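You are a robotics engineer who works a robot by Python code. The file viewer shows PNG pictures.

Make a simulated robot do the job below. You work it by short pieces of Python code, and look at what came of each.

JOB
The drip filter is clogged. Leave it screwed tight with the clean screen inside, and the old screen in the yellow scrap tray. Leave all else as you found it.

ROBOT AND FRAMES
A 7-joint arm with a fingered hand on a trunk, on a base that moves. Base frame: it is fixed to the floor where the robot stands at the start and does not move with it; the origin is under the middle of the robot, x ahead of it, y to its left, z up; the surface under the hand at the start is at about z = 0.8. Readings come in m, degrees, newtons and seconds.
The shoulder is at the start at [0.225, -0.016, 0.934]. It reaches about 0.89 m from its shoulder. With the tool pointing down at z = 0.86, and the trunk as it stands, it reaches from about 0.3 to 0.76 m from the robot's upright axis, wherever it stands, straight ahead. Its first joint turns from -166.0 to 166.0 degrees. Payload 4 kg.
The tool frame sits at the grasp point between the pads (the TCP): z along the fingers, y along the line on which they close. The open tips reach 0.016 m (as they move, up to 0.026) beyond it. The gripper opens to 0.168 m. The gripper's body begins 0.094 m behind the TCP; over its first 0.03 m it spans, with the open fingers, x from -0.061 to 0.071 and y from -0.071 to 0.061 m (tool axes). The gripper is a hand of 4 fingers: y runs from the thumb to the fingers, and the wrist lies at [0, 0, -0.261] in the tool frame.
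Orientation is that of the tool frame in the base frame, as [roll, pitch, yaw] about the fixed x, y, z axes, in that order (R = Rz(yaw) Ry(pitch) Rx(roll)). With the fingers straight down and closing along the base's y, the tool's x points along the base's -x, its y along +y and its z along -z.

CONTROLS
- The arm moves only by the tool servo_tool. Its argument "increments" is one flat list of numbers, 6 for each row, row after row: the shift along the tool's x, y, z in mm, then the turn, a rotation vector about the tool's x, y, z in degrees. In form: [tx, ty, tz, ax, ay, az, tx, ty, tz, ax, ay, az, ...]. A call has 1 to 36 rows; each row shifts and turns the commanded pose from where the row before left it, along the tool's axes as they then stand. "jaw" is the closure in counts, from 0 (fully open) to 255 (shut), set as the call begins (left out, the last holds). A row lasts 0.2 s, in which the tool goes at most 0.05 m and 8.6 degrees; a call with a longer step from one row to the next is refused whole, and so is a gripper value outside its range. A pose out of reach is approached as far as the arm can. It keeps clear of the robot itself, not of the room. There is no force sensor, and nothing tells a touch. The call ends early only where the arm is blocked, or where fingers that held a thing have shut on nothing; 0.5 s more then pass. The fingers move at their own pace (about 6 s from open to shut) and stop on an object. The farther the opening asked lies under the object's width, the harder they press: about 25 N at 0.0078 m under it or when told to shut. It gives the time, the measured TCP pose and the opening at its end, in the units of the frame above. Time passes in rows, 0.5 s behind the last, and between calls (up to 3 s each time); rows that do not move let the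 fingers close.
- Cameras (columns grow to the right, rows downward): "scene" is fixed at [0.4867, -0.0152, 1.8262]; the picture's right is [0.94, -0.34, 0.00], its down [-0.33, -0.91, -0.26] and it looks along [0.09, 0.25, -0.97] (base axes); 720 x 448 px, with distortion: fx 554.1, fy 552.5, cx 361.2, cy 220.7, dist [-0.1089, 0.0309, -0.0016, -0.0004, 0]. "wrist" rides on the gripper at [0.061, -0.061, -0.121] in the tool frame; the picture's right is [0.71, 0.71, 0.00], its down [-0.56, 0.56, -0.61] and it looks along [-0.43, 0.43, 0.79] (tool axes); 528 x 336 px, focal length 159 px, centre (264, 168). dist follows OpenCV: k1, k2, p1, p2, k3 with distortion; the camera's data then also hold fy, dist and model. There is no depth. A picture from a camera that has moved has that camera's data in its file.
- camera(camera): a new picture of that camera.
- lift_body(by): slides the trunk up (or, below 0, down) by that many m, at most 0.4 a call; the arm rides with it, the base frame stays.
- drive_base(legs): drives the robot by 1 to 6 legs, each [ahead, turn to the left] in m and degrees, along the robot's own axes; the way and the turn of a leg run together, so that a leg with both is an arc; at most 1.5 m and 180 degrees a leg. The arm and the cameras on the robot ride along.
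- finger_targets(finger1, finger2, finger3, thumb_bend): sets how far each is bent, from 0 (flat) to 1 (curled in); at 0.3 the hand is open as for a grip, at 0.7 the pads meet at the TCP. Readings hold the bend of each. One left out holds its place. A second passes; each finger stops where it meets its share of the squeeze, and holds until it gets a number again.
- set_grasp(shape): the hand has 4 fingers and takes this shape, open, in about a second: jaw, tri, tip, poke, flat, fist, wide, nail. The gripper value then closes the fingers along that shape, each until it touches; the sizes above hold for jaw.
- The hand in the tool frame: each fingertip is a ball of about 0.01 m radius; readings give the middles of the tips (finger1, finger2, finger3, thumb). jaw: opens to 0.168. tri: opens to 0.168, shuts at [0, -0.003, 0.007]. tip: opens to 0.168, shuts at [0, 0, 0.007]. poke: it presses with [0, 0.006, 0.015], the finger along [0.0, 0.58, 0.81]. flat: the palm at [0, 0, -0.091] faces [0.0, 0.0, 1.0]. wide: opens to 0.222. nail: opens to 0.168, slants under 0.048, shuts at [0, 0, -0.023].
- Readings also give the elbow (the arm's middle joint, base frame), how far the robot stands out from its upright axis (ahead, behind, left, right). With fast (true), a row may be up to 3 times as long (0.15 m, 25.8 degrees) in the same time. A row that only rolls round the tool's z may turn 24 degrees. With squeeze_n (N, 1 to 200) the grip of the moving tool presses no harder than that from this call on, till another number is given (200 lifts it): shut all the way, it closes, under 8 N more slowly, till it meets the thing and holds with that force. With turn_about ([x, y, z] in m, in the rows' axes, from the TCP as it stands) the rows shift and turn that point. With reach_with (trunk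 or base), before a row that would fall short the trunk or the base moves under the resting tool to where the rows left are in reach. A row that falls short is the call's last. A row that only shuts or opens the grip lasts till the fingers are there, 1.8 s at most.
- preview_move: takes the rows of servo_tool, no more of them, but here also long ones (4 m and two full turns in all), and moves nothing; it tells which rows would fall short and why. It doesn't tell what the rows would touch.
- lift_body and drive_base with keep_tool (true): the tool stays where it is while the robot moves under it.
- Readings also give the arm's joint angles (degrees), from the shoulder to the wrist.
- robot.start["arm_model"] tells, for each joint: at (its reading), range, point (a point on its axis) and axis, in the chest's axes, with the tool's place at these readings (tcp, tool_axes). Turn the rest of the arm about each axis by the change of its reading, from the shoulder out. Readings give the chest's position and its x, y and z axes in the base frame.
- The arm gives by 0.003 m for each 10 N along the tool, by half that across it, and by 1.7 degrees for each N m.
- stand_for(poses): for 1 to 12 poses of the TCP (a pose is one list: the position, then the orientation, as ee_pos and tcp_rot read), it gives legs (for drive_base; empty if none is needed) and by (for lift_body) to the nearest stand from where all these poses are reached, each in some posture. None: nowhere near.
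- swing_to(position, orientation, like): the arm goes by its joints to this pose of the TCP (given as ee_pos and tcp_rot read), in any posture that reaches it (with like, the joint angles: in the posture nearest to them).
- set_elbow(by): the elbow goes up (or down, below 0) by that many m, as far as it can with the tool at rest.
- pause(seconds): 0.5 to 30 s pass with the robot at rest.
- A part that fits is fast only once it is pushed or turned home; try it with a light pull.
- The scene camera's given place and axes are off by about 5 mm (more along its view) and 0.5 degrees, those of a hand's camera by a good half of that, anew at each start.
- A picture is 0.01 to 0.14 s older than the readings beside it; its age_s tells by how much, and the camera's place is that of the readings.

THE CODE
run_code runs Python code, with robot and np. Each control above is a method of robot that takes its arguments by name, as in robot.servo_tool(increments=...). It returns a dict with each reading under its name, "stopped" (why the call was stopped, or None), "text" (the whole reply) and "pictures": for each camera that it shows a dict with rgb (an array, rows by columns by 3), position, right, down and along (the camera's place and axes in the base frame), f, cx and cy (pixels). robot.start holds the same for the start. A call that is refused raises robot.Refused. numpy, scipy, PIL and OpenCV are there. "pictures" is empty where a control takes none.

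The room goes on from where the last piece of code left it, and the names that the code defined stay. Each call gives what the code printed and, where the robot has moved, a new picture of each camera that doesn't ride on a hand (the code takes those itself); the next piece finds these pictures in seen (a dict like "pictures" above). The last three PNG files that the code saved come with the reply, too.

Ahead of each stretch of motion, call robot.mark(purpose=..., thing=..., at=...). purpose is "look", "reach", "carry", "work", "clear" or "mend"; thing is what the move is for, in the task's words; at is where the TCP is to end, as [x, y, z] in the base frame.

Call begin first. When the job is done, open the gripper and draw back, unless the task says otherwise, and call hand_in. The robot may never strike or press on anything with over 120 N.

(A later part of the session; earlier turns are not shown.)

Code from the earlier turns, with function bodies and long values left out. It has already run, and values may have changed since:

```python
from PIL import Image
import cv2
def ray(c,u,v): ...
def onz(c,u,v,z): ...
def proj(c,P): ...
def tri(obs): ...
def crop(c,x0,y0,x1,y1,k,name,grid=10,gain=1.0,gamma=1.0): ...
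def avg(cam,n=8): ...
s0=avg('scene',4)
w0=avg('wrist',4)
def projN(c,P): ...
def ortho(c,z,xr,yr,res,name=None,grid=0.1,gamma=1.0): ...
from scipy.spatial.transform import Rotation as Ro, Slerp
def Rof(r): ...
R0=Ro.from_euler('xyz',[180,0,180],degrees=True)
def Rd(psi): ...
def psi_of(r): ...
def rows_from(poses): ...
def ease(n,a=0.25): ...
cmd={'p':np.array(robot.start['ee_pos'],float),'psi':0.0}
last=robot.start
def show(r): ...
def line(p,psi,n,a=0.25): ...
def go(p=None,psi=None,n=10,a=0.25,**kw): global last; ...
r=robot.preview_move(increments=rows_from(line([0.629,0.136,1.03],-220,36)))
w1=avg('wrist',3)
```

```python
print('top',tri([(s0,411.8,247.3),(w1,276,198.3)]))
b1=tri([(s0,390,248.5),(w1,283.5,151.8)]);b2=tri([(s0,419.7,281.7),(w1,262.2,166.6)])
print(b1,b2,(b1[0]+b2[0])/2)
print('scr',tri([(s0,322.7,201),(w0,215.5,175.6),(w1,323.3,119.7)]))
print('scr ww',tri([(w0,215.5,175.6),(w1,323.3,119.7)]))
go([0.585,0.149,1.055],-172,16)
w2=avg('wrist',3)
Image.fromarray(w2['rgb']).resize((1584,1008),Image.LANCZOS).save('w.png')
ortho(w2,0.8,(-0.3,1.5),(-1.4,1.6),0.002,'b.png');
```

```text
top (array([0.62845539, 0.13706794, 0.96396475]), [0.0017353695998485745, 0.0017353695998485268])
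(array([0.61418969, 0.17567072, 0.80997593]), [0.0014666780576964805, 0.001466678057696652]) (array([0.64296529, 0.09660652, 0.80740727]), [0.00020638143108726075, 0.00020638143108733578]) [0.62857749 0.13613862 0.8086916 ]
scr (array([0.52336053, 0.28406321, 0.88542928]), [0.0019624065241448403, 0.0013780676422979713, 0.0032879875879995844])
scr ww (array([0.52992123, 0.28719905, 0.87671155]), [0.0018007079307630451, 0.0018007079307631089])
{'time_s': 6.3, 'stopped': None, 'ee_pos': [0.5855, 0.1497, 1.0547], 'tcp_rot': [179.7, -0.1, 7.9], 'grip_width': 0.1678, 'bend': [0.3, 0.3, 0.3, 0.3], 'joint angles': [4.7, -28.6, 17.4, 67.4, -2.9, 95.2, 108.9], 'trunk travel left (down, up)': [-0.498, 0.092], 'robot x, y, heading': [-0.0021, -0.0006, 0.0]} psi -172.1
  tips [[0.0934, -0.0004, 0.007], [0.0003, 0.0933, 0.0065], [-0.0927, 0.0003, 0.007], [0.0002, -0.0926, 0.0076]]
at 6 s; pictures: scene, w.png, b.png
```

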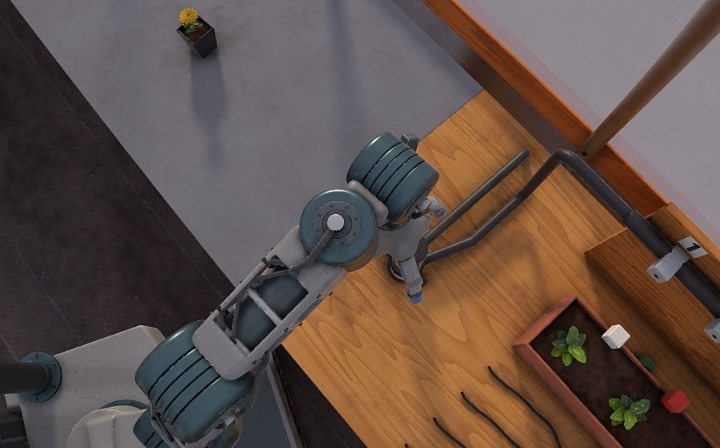

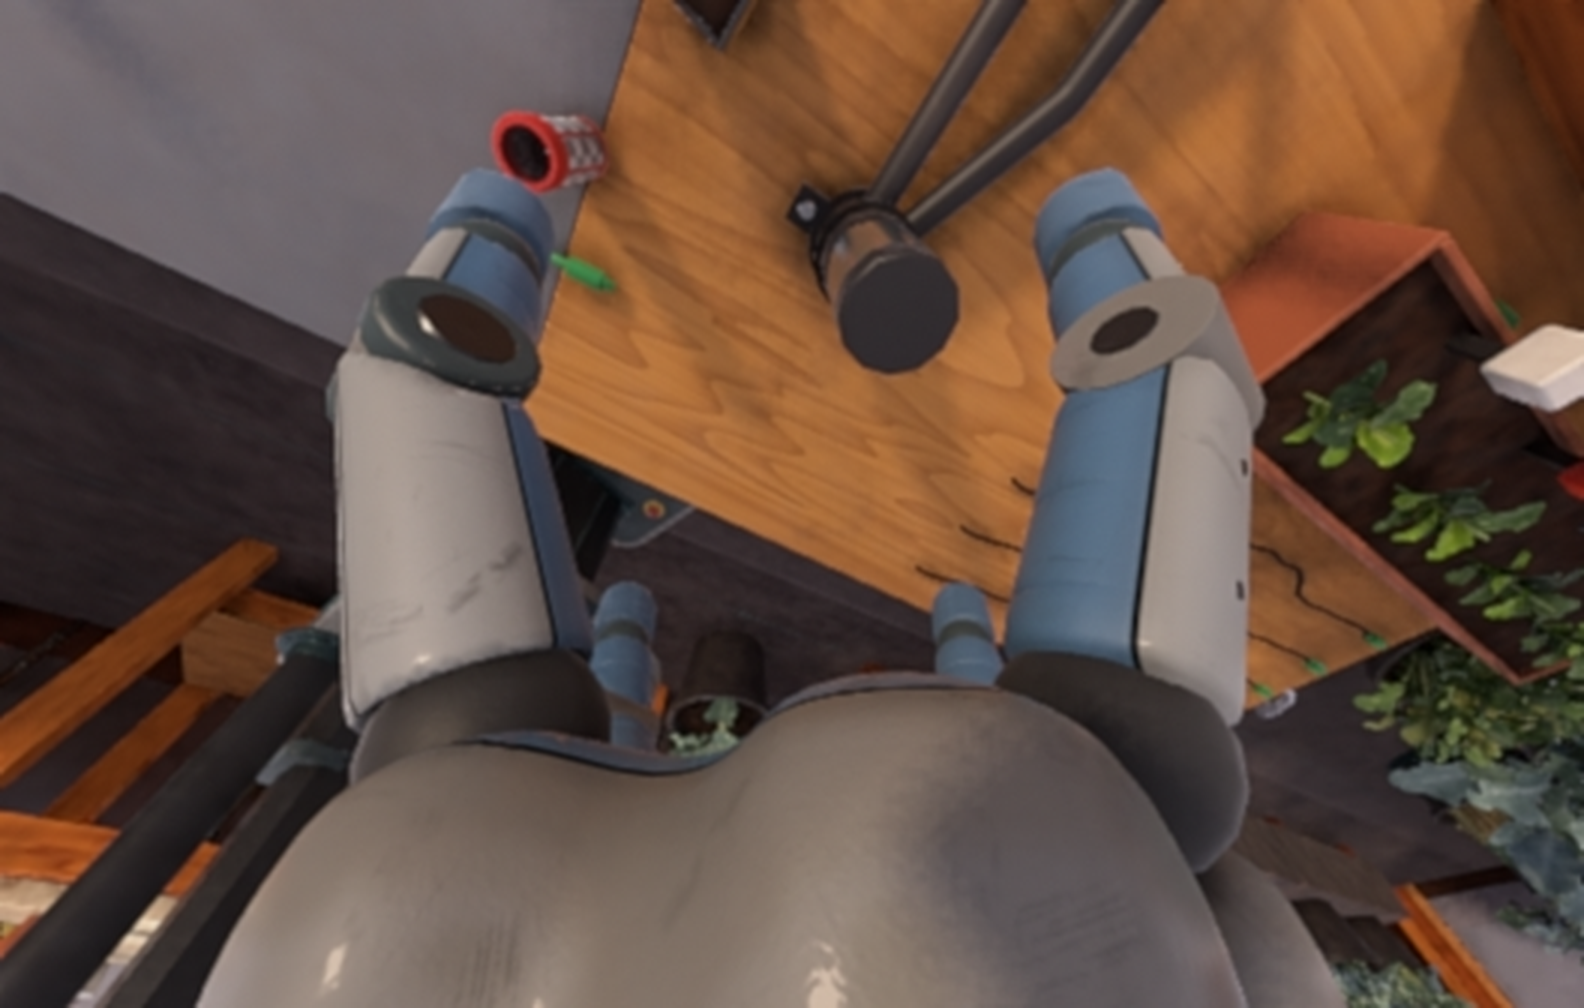

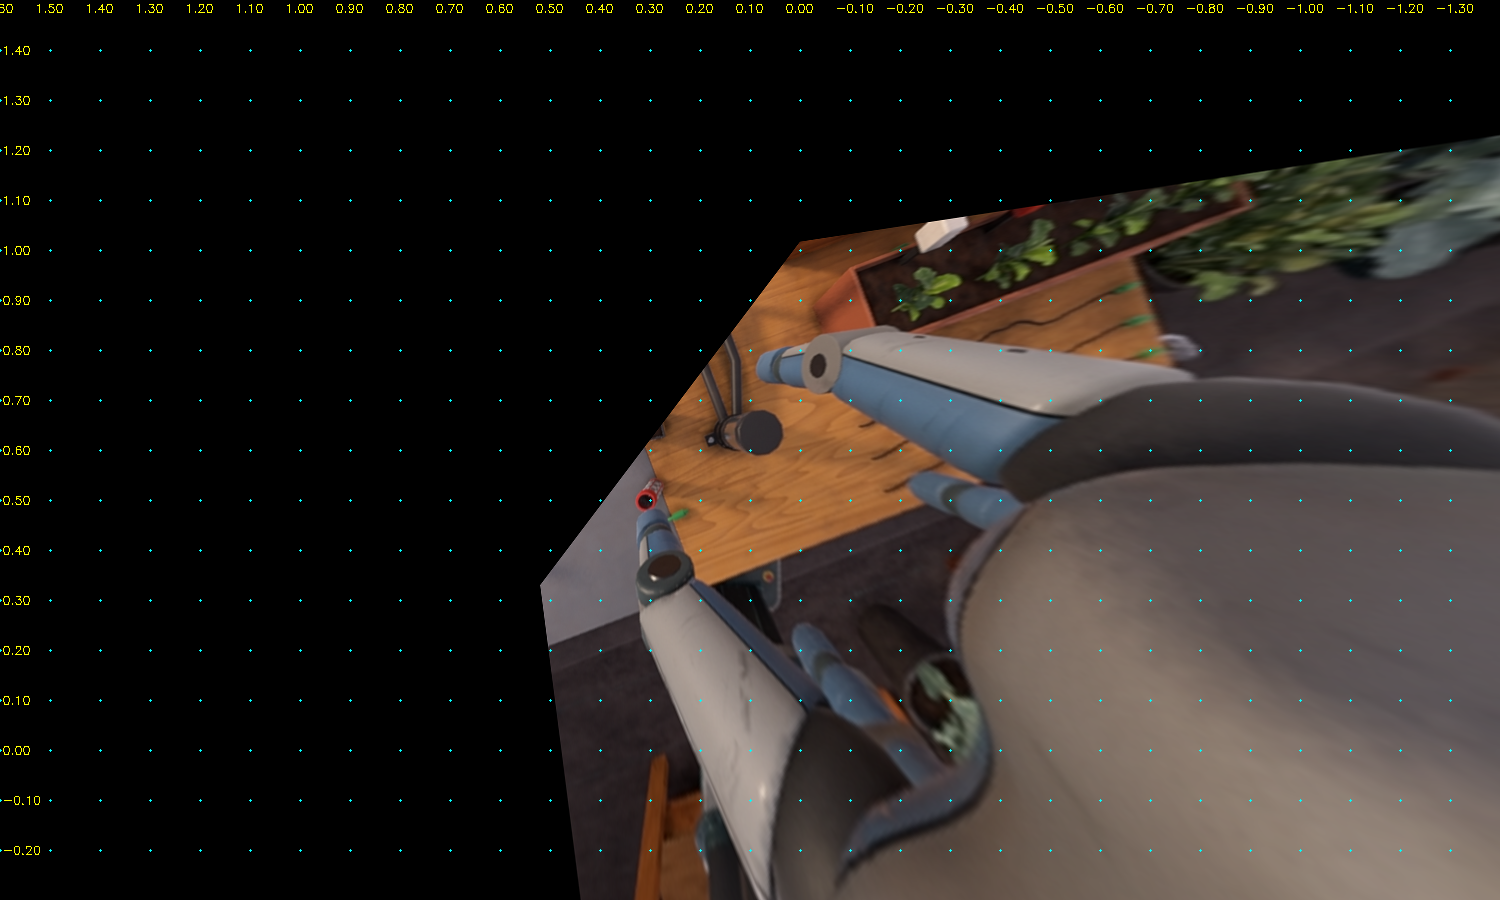

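```python
crop(w2,255,55,330,130,12,'a.png',gamma=0.7)
crop(w2,158,30,210,70,16,'b.png',gamma=0.8)
```

```text
at 6 s; pictures: a.png, b.png
```

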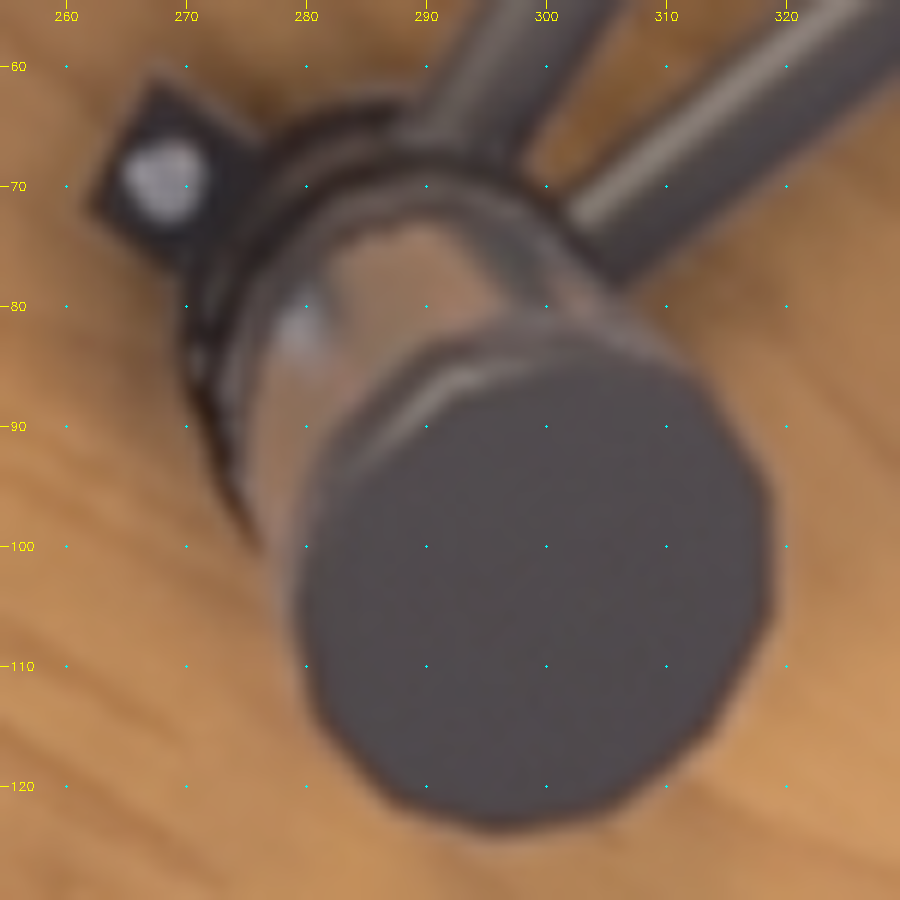

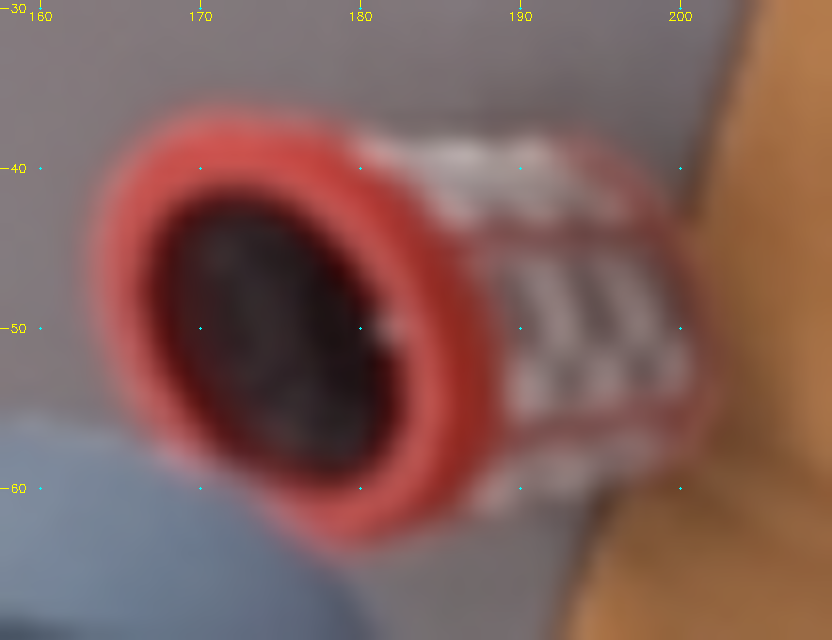

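```python
from scipy.optimize import least_squares
def corr(c,x):
    M=np.array([c['right'],c['down'],c['along']]).T
    U,_,Vt=np.linalg.svd(M); M=U@Vt
    M2=M@Ro.from_rotvec(x[3:6]).as_matrix()
    d=dict(c); d['position']=np.array(c['position'])+M@x[:3]; d['right'],d['down'],d['along']=M2.T
    d['cx']=c['cx']-0.5; d['cy']=c['cy']-0.5
    return d
views={'s0':s0,'w0':w0,'w1':w1,'w2':w2}
OBS={'top':[('s0',411.8,247.3),('w1',276,198.5),('w2',299.0,104.4)],
'b1':[('s0',390,248.5),('w1',283.5,151.8),('w2',268.3,69.5)],
'b2':[('s0',419.7,281.7),('w1',262.2,166.6)],
'scr':[('s0',322.7,201),('w0',215.5,175.6),('w1',323.3,119.8),('w2',174.5,50.7)]}
def BA():
    names=list(OBS); vn=[k for k in views if k[0]=='w']
    P0=[tri([(views[k],u,v) for k,u,v in OBS[n]])[0] for n in names]
    def cams(x):
        C={}
        for k in views:
            C[k]=corr(views[k],x[:6] if k[0]=='s' else x[6:12]+x[12+6*vn.index(k):18+6*vn.index(k)])
        return C
    o=12+6*len(vn)
    def res(x):
        C=cams(x); P=dict(zip(names,x[o:].reshape(-1,3)))
        r=list(x[:3]/np.array([.004,.004,.007]))+list(x[3:6]/np.radians(.4))+list(x[6:9]/.0025)+list(x[9:12]/np.radians(.25))
        for i in range(len(vn)): r+=list(x[12+6*i:15+6*i]/.0005)+list(x[15+6*i:18+6*i]/np.radians(.12))
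        for n in names:
            for k,u,v in OBS[n]: r+=list((projN(C[k],P[n])-[u,v])/0.3)
        r+=list(((P['b1']+P['b2'])/2-P['top'])[:2]/0.0005)+[(P['b1'][2]-P['b2'][2])/0.0003]
        return np.array(r)
    sol=least_squares(res,np.concatenate([np.zeros(o),np.ravel(P0)]),x_scale=1e-3)
    x=sol.x; sd=np.sqrt(np.diag(np.linalg.inv(sol.jac.T@sol.jac)))
    print('cost',sol.cost,'scene',x[:3].round(4),np.degrees(x[3:6]).round(2),'wrist',x[6:9].round(4),np.degrees(x[9:12]).round(2))
    for n,p,e in zip(names,x[o:].reshape(-1,3),sd[o:].reshape(-1,3)): print(n,p.round(4),e.round(4))
    return x[:6],x[6:12],cams(x),dict(zip(names,x[o:].reshape(-1,3)))
XS,XW,C,PT=BA()
def circ(c,ctr,r,n=48):
    a=np.linspace(0,2*np.pi,n); return projN(c,np.array(ctr)+np.stack([r*np.cos(a),r*np.sin(a),0*a],-1))
def over(c,box,k,name,circles,gamma=0.7,pts=()):
    im=crop(c,*box,k,name,gamma=gamma)
    cols=[(0,255,0),(255,0,255),(0,160,255),(255,255,0),(255,255,255),(255,120,0)]
    for i,(ctr,r) in enumerate(circles):
        for u,v in circ(c,ctr,r): cv2.circle(im,(int((u-box[0]+.5)*k),int((v-box[1]+.5)*k)),1,cols[i%6],-1)
    for p in pts:
        u,v=projN(c,p); cv2.drawMarker(im,(int((u-box[0]+.5)*k),int((v-box[1]+.5)*k)),(255,0,0),0,12)
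    Image.fromarray(im).save(name)
F=PT['top']
cs=[(F,0.025),([F[0],F[1],0.86],0.026),([F[0],F[1],0.845],0.028),([F[0],F[1],0.80],0.033)]
over(C['w1'],(250,140,305,215),13,'a.png',cs,gamma=0.5);over(C['w2'],(255,55,330,130),12,'b.png',cs);over(C['s0'],(370,215,460,300),11,'c.png',cs)
```

```text
cost 10.443342342464096 scene [ 0.0032 -0.0034 -0.0104] [0.12 0.   0.18] wrist [-0.0009  0.0013  0.0031] [ 0.09  0.09 -0.11]
top [0.6346 0.1381 0.9601] [0.0014 0.0009 0.0034]
b1 [0.6197 0.1772 0.805 ] [0.0014 0.001  0.0046]
b2 [0.6489 0.0981 0.8049] [0.0016 0.0012 0.0046]
scr [0.5274 0.287  0.8833] [0.001  0.0012 0.0037]
at 6 s; pictures: a.png, b.png, c.png
```

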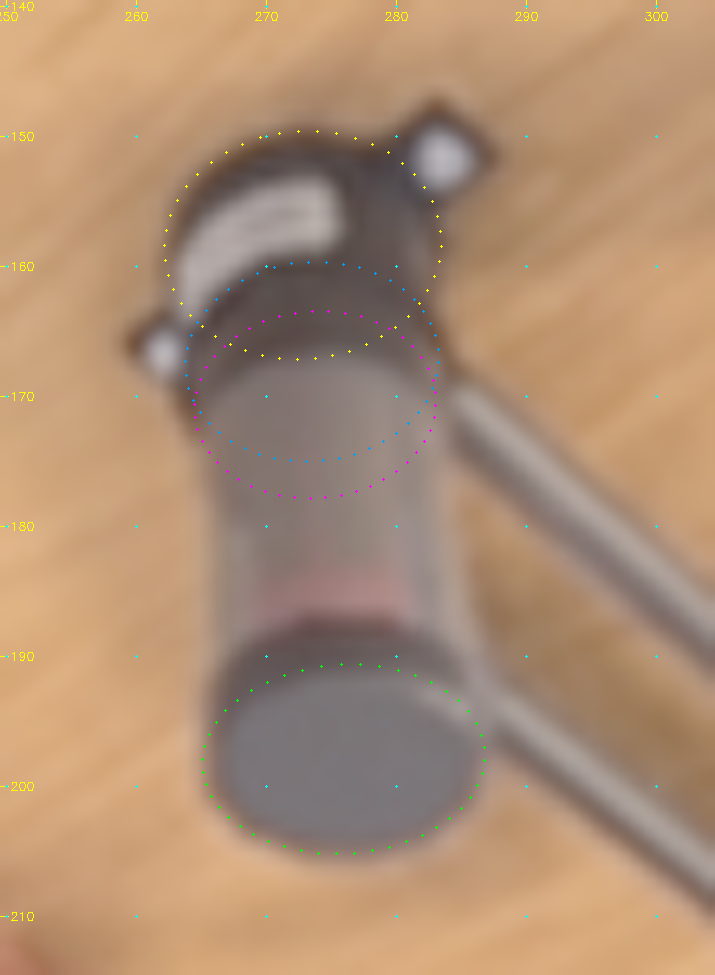

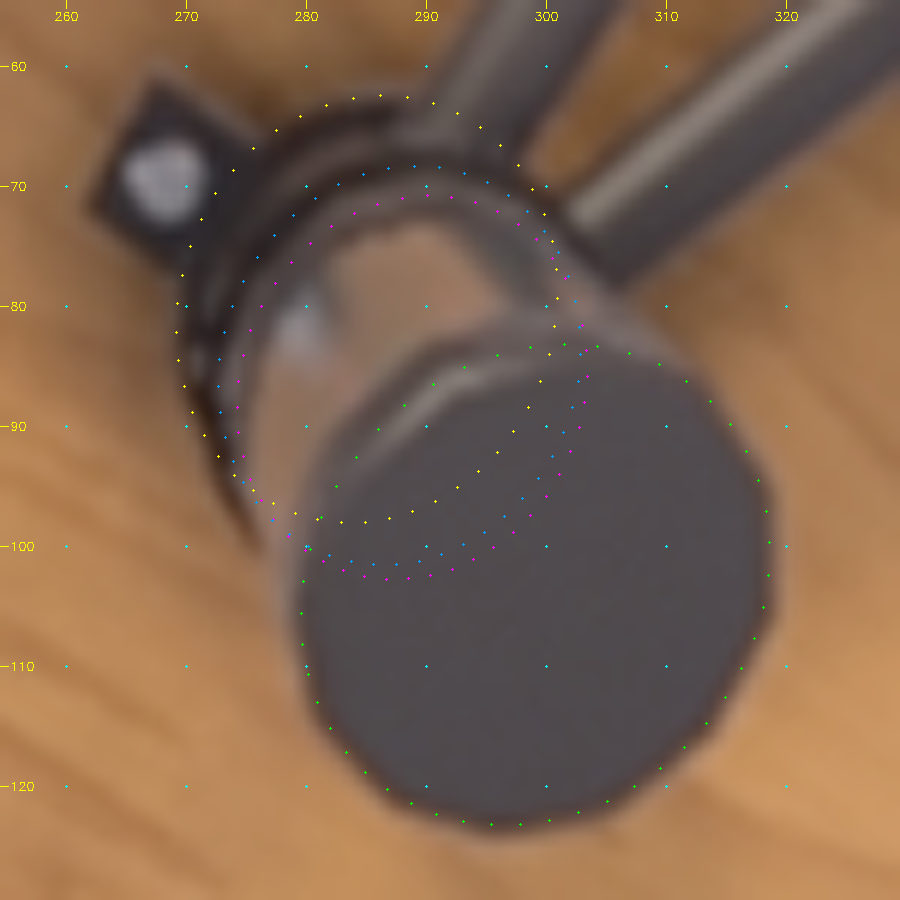

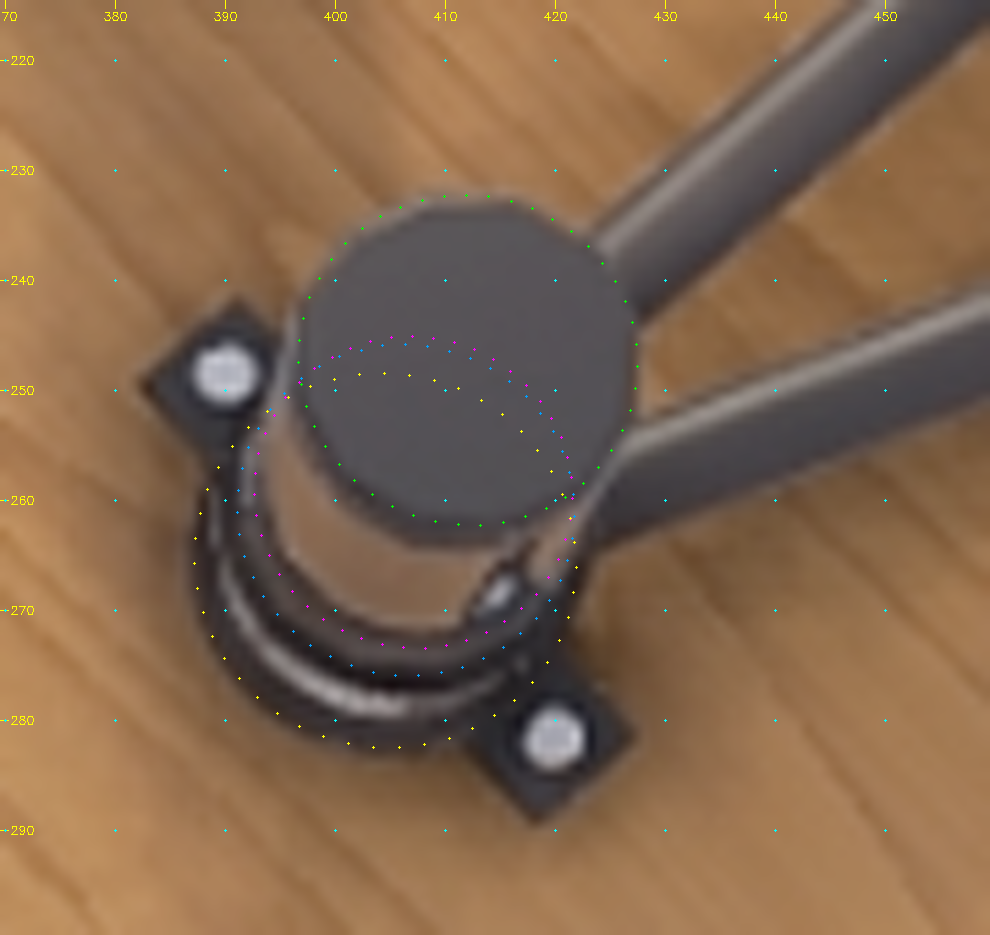

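```python
from scipy.special import comb
def curve(ctrl,psi,n,a=0.25,psi_span=(0,1)):
    P=np.array([cmd['p']]+[np.array(c,float) for c in ctrl]); m=len(P)-1
    t=np.linspace(0,1,400); B=np.stack([comb(m,i)*t**i*(1-t)**(m-i) for i in range(m+1)],1)@P
    L=np.concatenate([[0],np.cumsum(np.linalg.norm(np.diff(B,axis=0),axis=1))]); L/=L[-1]
    out=[]
    for sft in ease(n,a):
        p=np.array([np.interp(sft,L,B[:,i]) for i in range(3)])
        q=np.clip((sft-psi_span[0])/(psi_span[1]-psi_span[0]),0,1)
        out.append((p,Rd(cmd['psi']+(psi-cmd['psi'])*q)))
    return out
def run(poses,psi,**kw):
    global last
    r=robot.servo_tool(increments=rows_from(poses),**kw)
    cmd['p']=np.array(poses[-1][0]); cmd['psi']=psi; last=r; show(r); return r
def wpic(name='w.png',n=3,gamma=1.0):
    c=avg('wrist',n); Image.fromarray((255*(c['rgb']/255.)**gamma).astype(np.uint8)).resize((1584,1008),Image.LANCZOS).save(name); return c
fx,fy=0.6346,0.138
run(curve([[fx,fy,1.04],[fx,fy,1.02],[fx,fy,0.935]],-228,15,psi_span=(0,0.75)),-228,jaw=130)
w3=wpic()
ortho(corr(w3,XW),0.8,(-0.3,1.5),(-1.0,1.9),0.002,'b.png');
```

```text
{'time_s': 9.7, 'stopped': None, 'ee_pos': [0.6349, 0.136, 0.9359], 'tcp_rot': [180.0, 0.1, -48.0], 'grip_width': 0.0816, 'bend': [0.51, 0.51, 0.51, 0.5], 'joint angles': [36.3, -68.3, 48.8, 41.1, 27.5, 90.2, 142.5], 'trunk travel left (down, up)': [-0.498, 0.092], 'robot x, y, heading': [-0.0021, -0.0006, 0.0]} psi 132.0
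  tips [[0.0503, -0.0003, 0.0073], [0.0002, 0.0498, 0.0075], [-0.0498, 0.0004, 0.0069], [0.0008, -0.0514, 0.0069]]
at 10 s; pictures: scene, w.png, b.png
```

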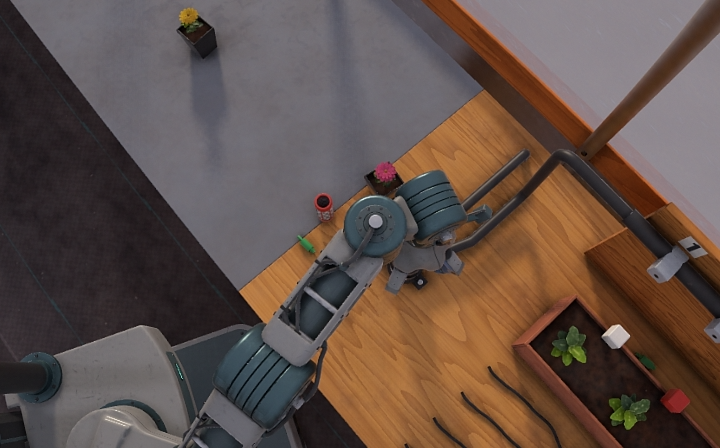

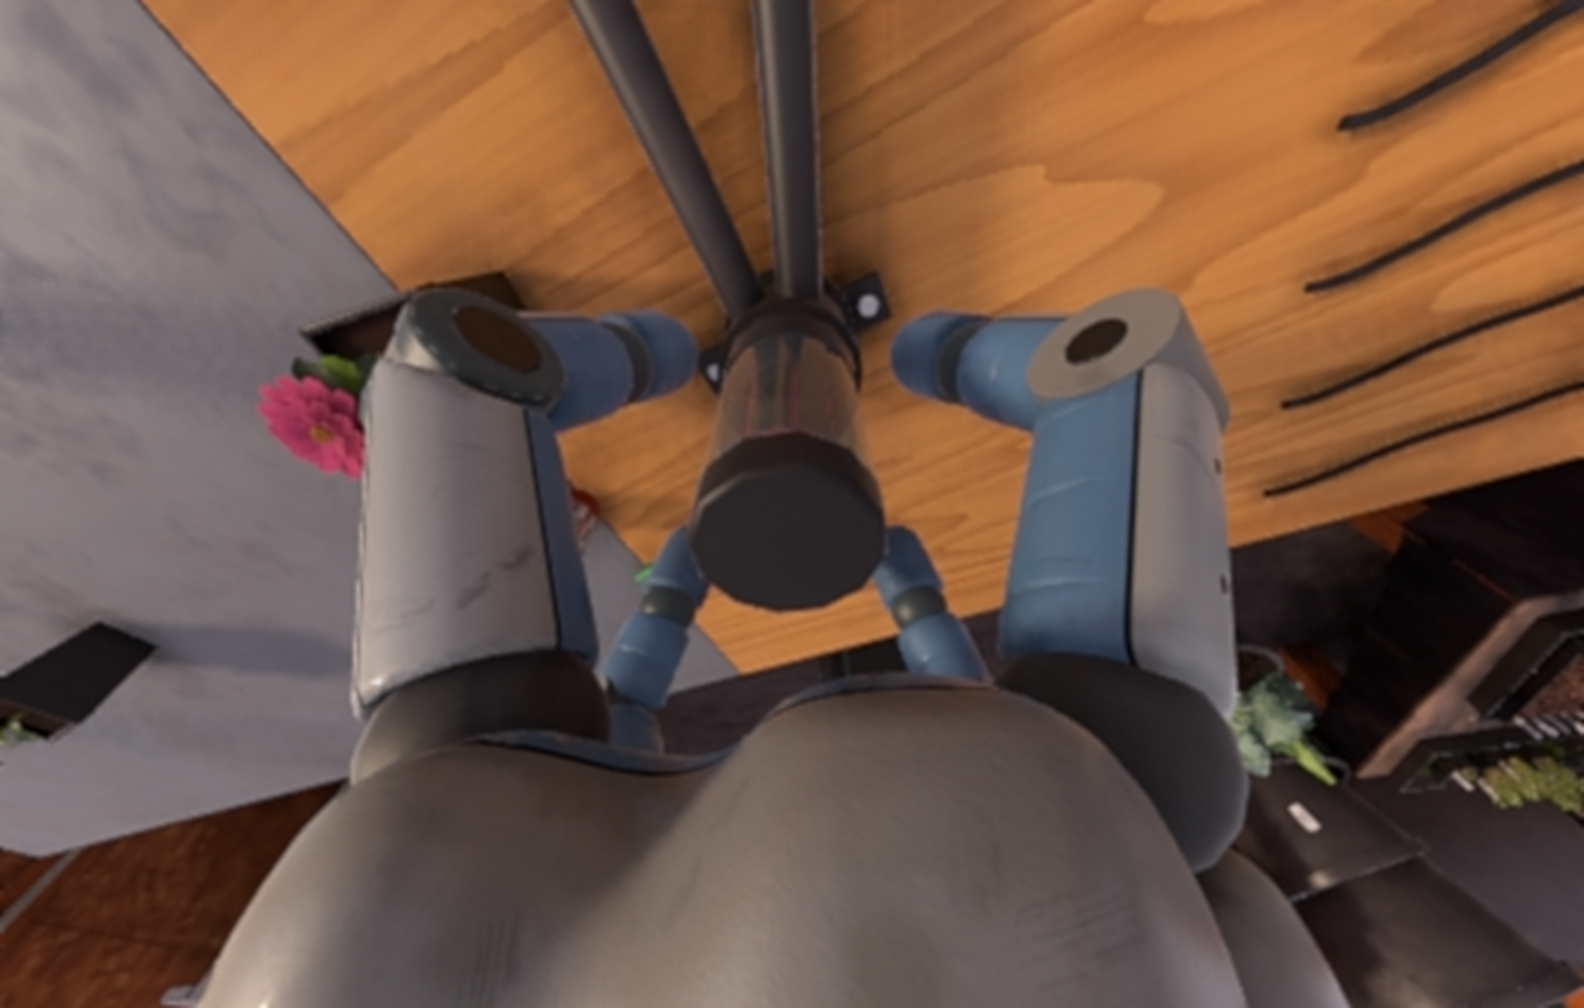

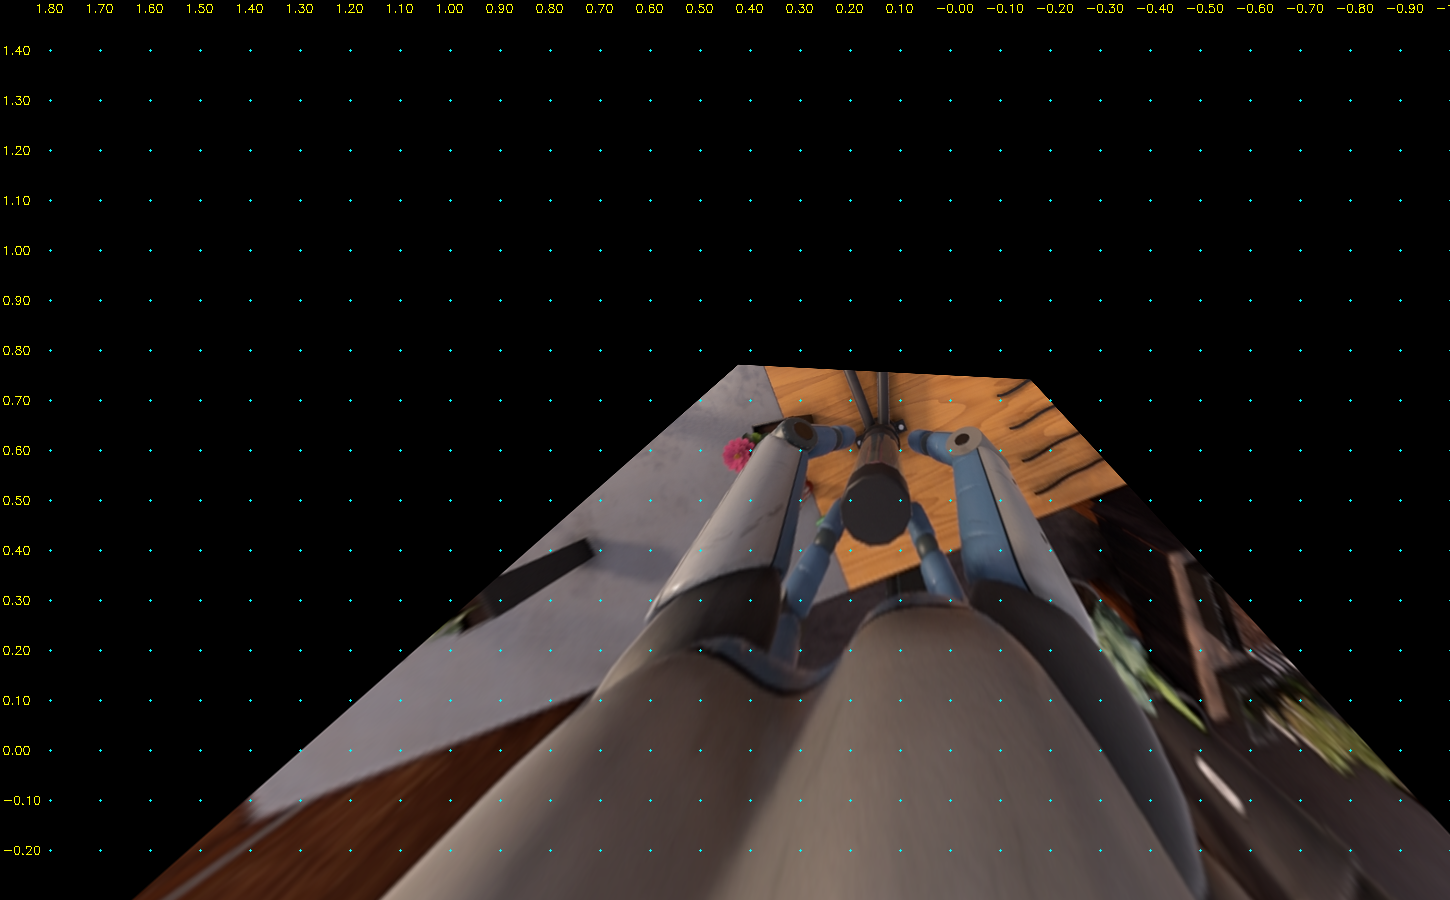

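```python
c3=corr(w3,XW)
over(c3,(215,85,315,215),8,'a.png',[(F,0.025),([F[0],F[1],0.875],0.027),([F[0],F[1],0.85],0.028)],gamma=0.55,pts=[np.array(last['ee_pos'])+Rof(last).apply(t) for t in last['fingertips']]+[PT['b1'],PT['b2']])
AM=robot.start['arm_model']
def fk(q,r=None):
    p=np.array(AM['tcp']); R=Ro.from_matrix(np.array(AM['tool_axes']).T)
    for i in range(6,-1,-1):
        ax=np.array(AM['axis'][i]); ax=ax/np.linalg.norm(ax)
        Q=Ro.from_rotvec(ax*np.radians(q[i]-AM['at'][i])); o=np.array(AM['point'][i])
        p=o+Q.apply(p-o); R=Q*R
    if r is not None:
        Cc=Ro.from_matrix(np.array(r['chest axes']).T); p=np.array(r['chest position'])+Cc.apply(p); R=Cc*R
    return p,R
print(fk(last['joint angles'],last)[0],last['chest position'],w3['position'])
rr=robot.camera(camera='wrist'); print(rr['text'])
```

```text
[0.63552573 0.13664444 0.93504857] [0.0009, -0.0002, 1.0136] [0.7219 0.1328 1.0553]
taken
at 10 s; pictures: a.png
```

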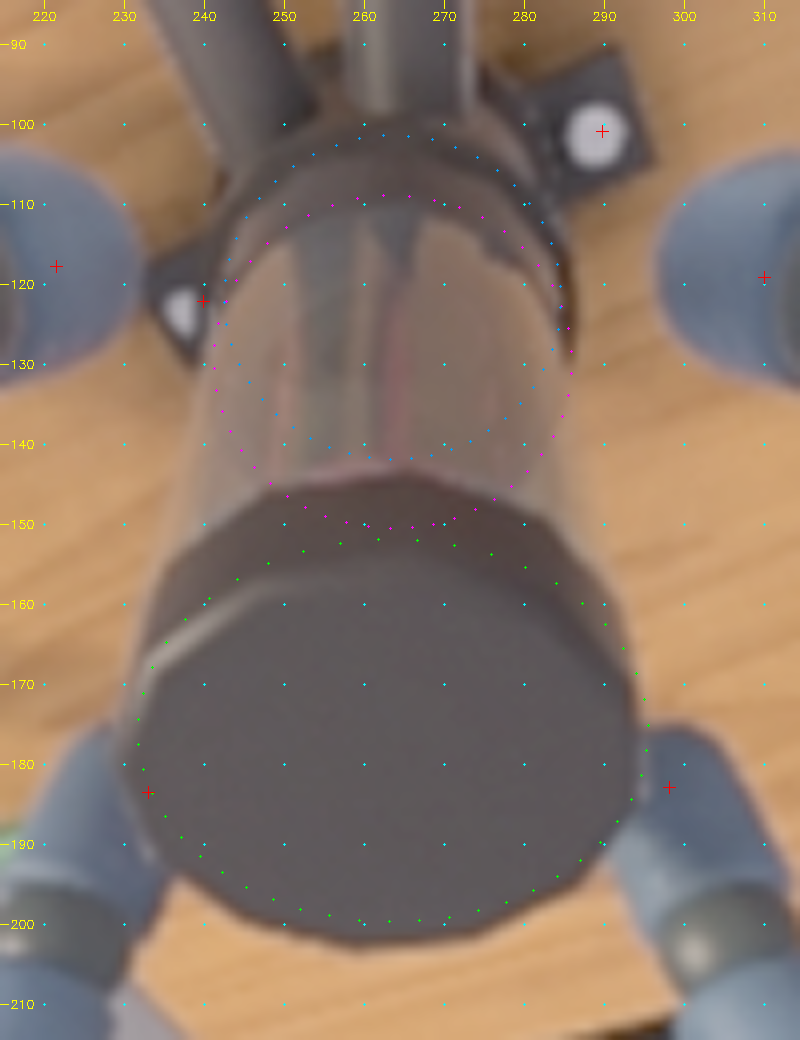

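```python
views['w3']=w3
def fit_circle(c,pts,z,r0):
    P=np.array([onz(c,u,v,z) for u,v in pts])[:,:2]
    so=least_squares(lambda x:np.linalg.norm(P-x[:2],axis=1)-x[2],[*P.mean(0),r0]); return so.x,projN(c,[so.x[0],so.x[1],z])
x,uv=fit_circle(c3,[(230.5,180),(235,192.5),(245,200),(258.5,203),(274,202),(286.5,195.5),(294,184),(293,172),(282,159.5),(264,153.8),(246,157.5),(233.5,168)],0.963,0.025)
print(x,uv)
OBS['top'].append(('w3',*uv)); OBS['b2'].append(('w3',289,101.3))
XS,XW,C,PT=BA()
```

```text
[0.63382284 0.13914011 0.02541417] [262.32419784 182.05771883]
cost 12.896503765805992 scene [ 0.0028 -0.0043 -0.0068] [ 0.1  -0.    0.02] wrist [-0.0009  0.0015  0.0028] [-0.01  0.09 -0.12]
top [0.6339 0.1389 0.9633] [0.0008 0.0007 0.0027]
b1 [0.619  0.1776 0.8083] [0.0009 0.0008 0.0034]
b2 [0.6486 0.0993 0.8082] [0.0009 0.0008 0.0034]
scr [0.5273 0.2867 0.8855] [0.0009 0.0008 0.003 ]
at 10 s; pictures: none, as the robot has not moved
```

```python
cmd['p']=np.array([0.635,0.1365,0.9355])
go([0.6341,0.1386,0.9355],None,8,jaw=255)
def ctr(r):
    t=np.array(r['fingertips']); 
    so=least_squares(lambda x:np.linalg.norm(t[:,:2]-x[:2],axis=1)-x[2],[0,0,0.03]).x
    P=np.array(r['ee_pos'])+Rof(r).apply([so[0],so[1],t[:,2].mean()])
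    print('  held centre (tool) mm',(so*1000).round(1),'base',P.round(4),'fk',fk(r['joint angles'],r)[0].round(4)); return P
ctr(last)
w4=wpic()
```

```text
{'time_s': 12.8, 'stopped': None, 'ee_pos': [0.6343, 0.1375, 0.934], 'tcp_rot': [179.8, 0.1, -48.3], 'grip_width': 0.0468, 'bend': [0.6, 0.59, 0.59, 0.59], 'joint angles': [36.1, -68.2, 48.9, 41.1, 27.7, 90.1, 142.6], 'trunk travel left (down, up)': [-0.498, 0.092], 'robot x, y, heading': [-0.0021, -0.0006, 0.0]} psi 131.7
  tips [[0.0317, 0.0, 0.0059], [0.0001, 0.0316, 0.0063], [-0.0328, -0.0006, 0.0063], [0.0004, -0.0327, 0.0057]]
  held centre (tool) mm [-0.5 -0.6 32.2] base [0.6343 0.1383 0.9279] fk [0.636  0.137  0.9342]
at 13 s; pictures: scene, w.png
```

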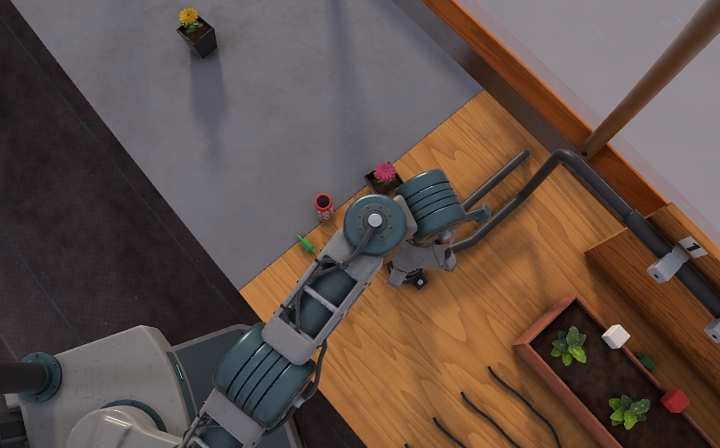

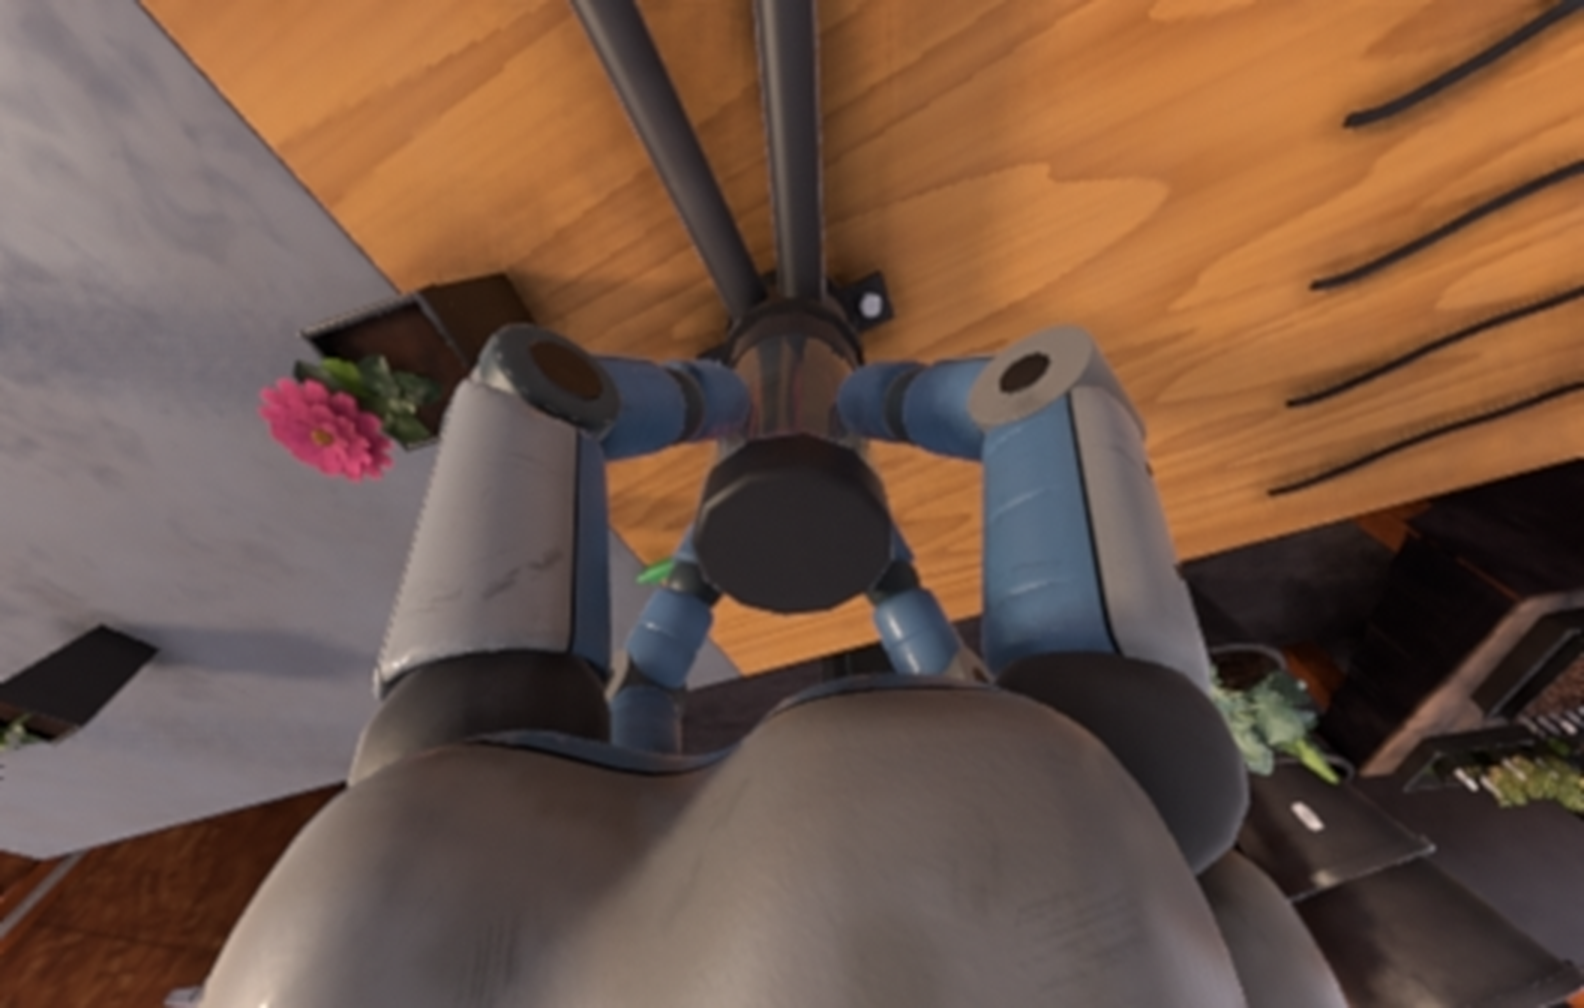

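```python
robot.mark(purpose='work',thing='drip filter bowl (unscrew)',at=[0.6341,0.1386,0.939])
go(cmd['p']+[0,0,0.0018],-33,30,a=0.2)
ctr(last)
w5=wpic()
ortho(corr(w5,XW),0.8,(-0.3,1.5),(-1.0,1.9),0.002,'b.png');
def side(cs,box,k,name,gamma=0.55):
    Image.fromarray(np.hstack([crop(c,*box,k,name,gamma=gamma) for c in cs])).save(name)
side([w4,w5],(215,85,315,215),8,'a.png')
```

```text
{'time_s': 19.5, 'stopped': None, 'ee_pos': [0.6337, 0.1391, 0.9352], 'tcp_rot': [-179.7, -0.1, 147.1], 'grip_width': 0.0469, 'bend': [0.6, 0.59, 0.59, 0.59], 'joint angles': [38.0, -65.8, 48.1, 41.7, -4.7, 90.5, -24.5], 'trunk travel left (down, up)': [-0.495, 0.095], 'robot x, y, heading': [-0.0021, -0.0006, 0.0]} psi -32.9
  tips [[0.0317, 0.0, 0.0059], [0.0003, 0.032, 0.006], [-0.0328, -0.0006, 0.0063], [0.0004, -0.0327, 0.0057]]
  held centre (tool) mm [-0.5 -0.4 32.3] base [0.6339 0.1385 0.9292] fk [0.6338 0.1379 0.9356]
at 19 s; pictures: scene, w.png, b.png, a.png
```

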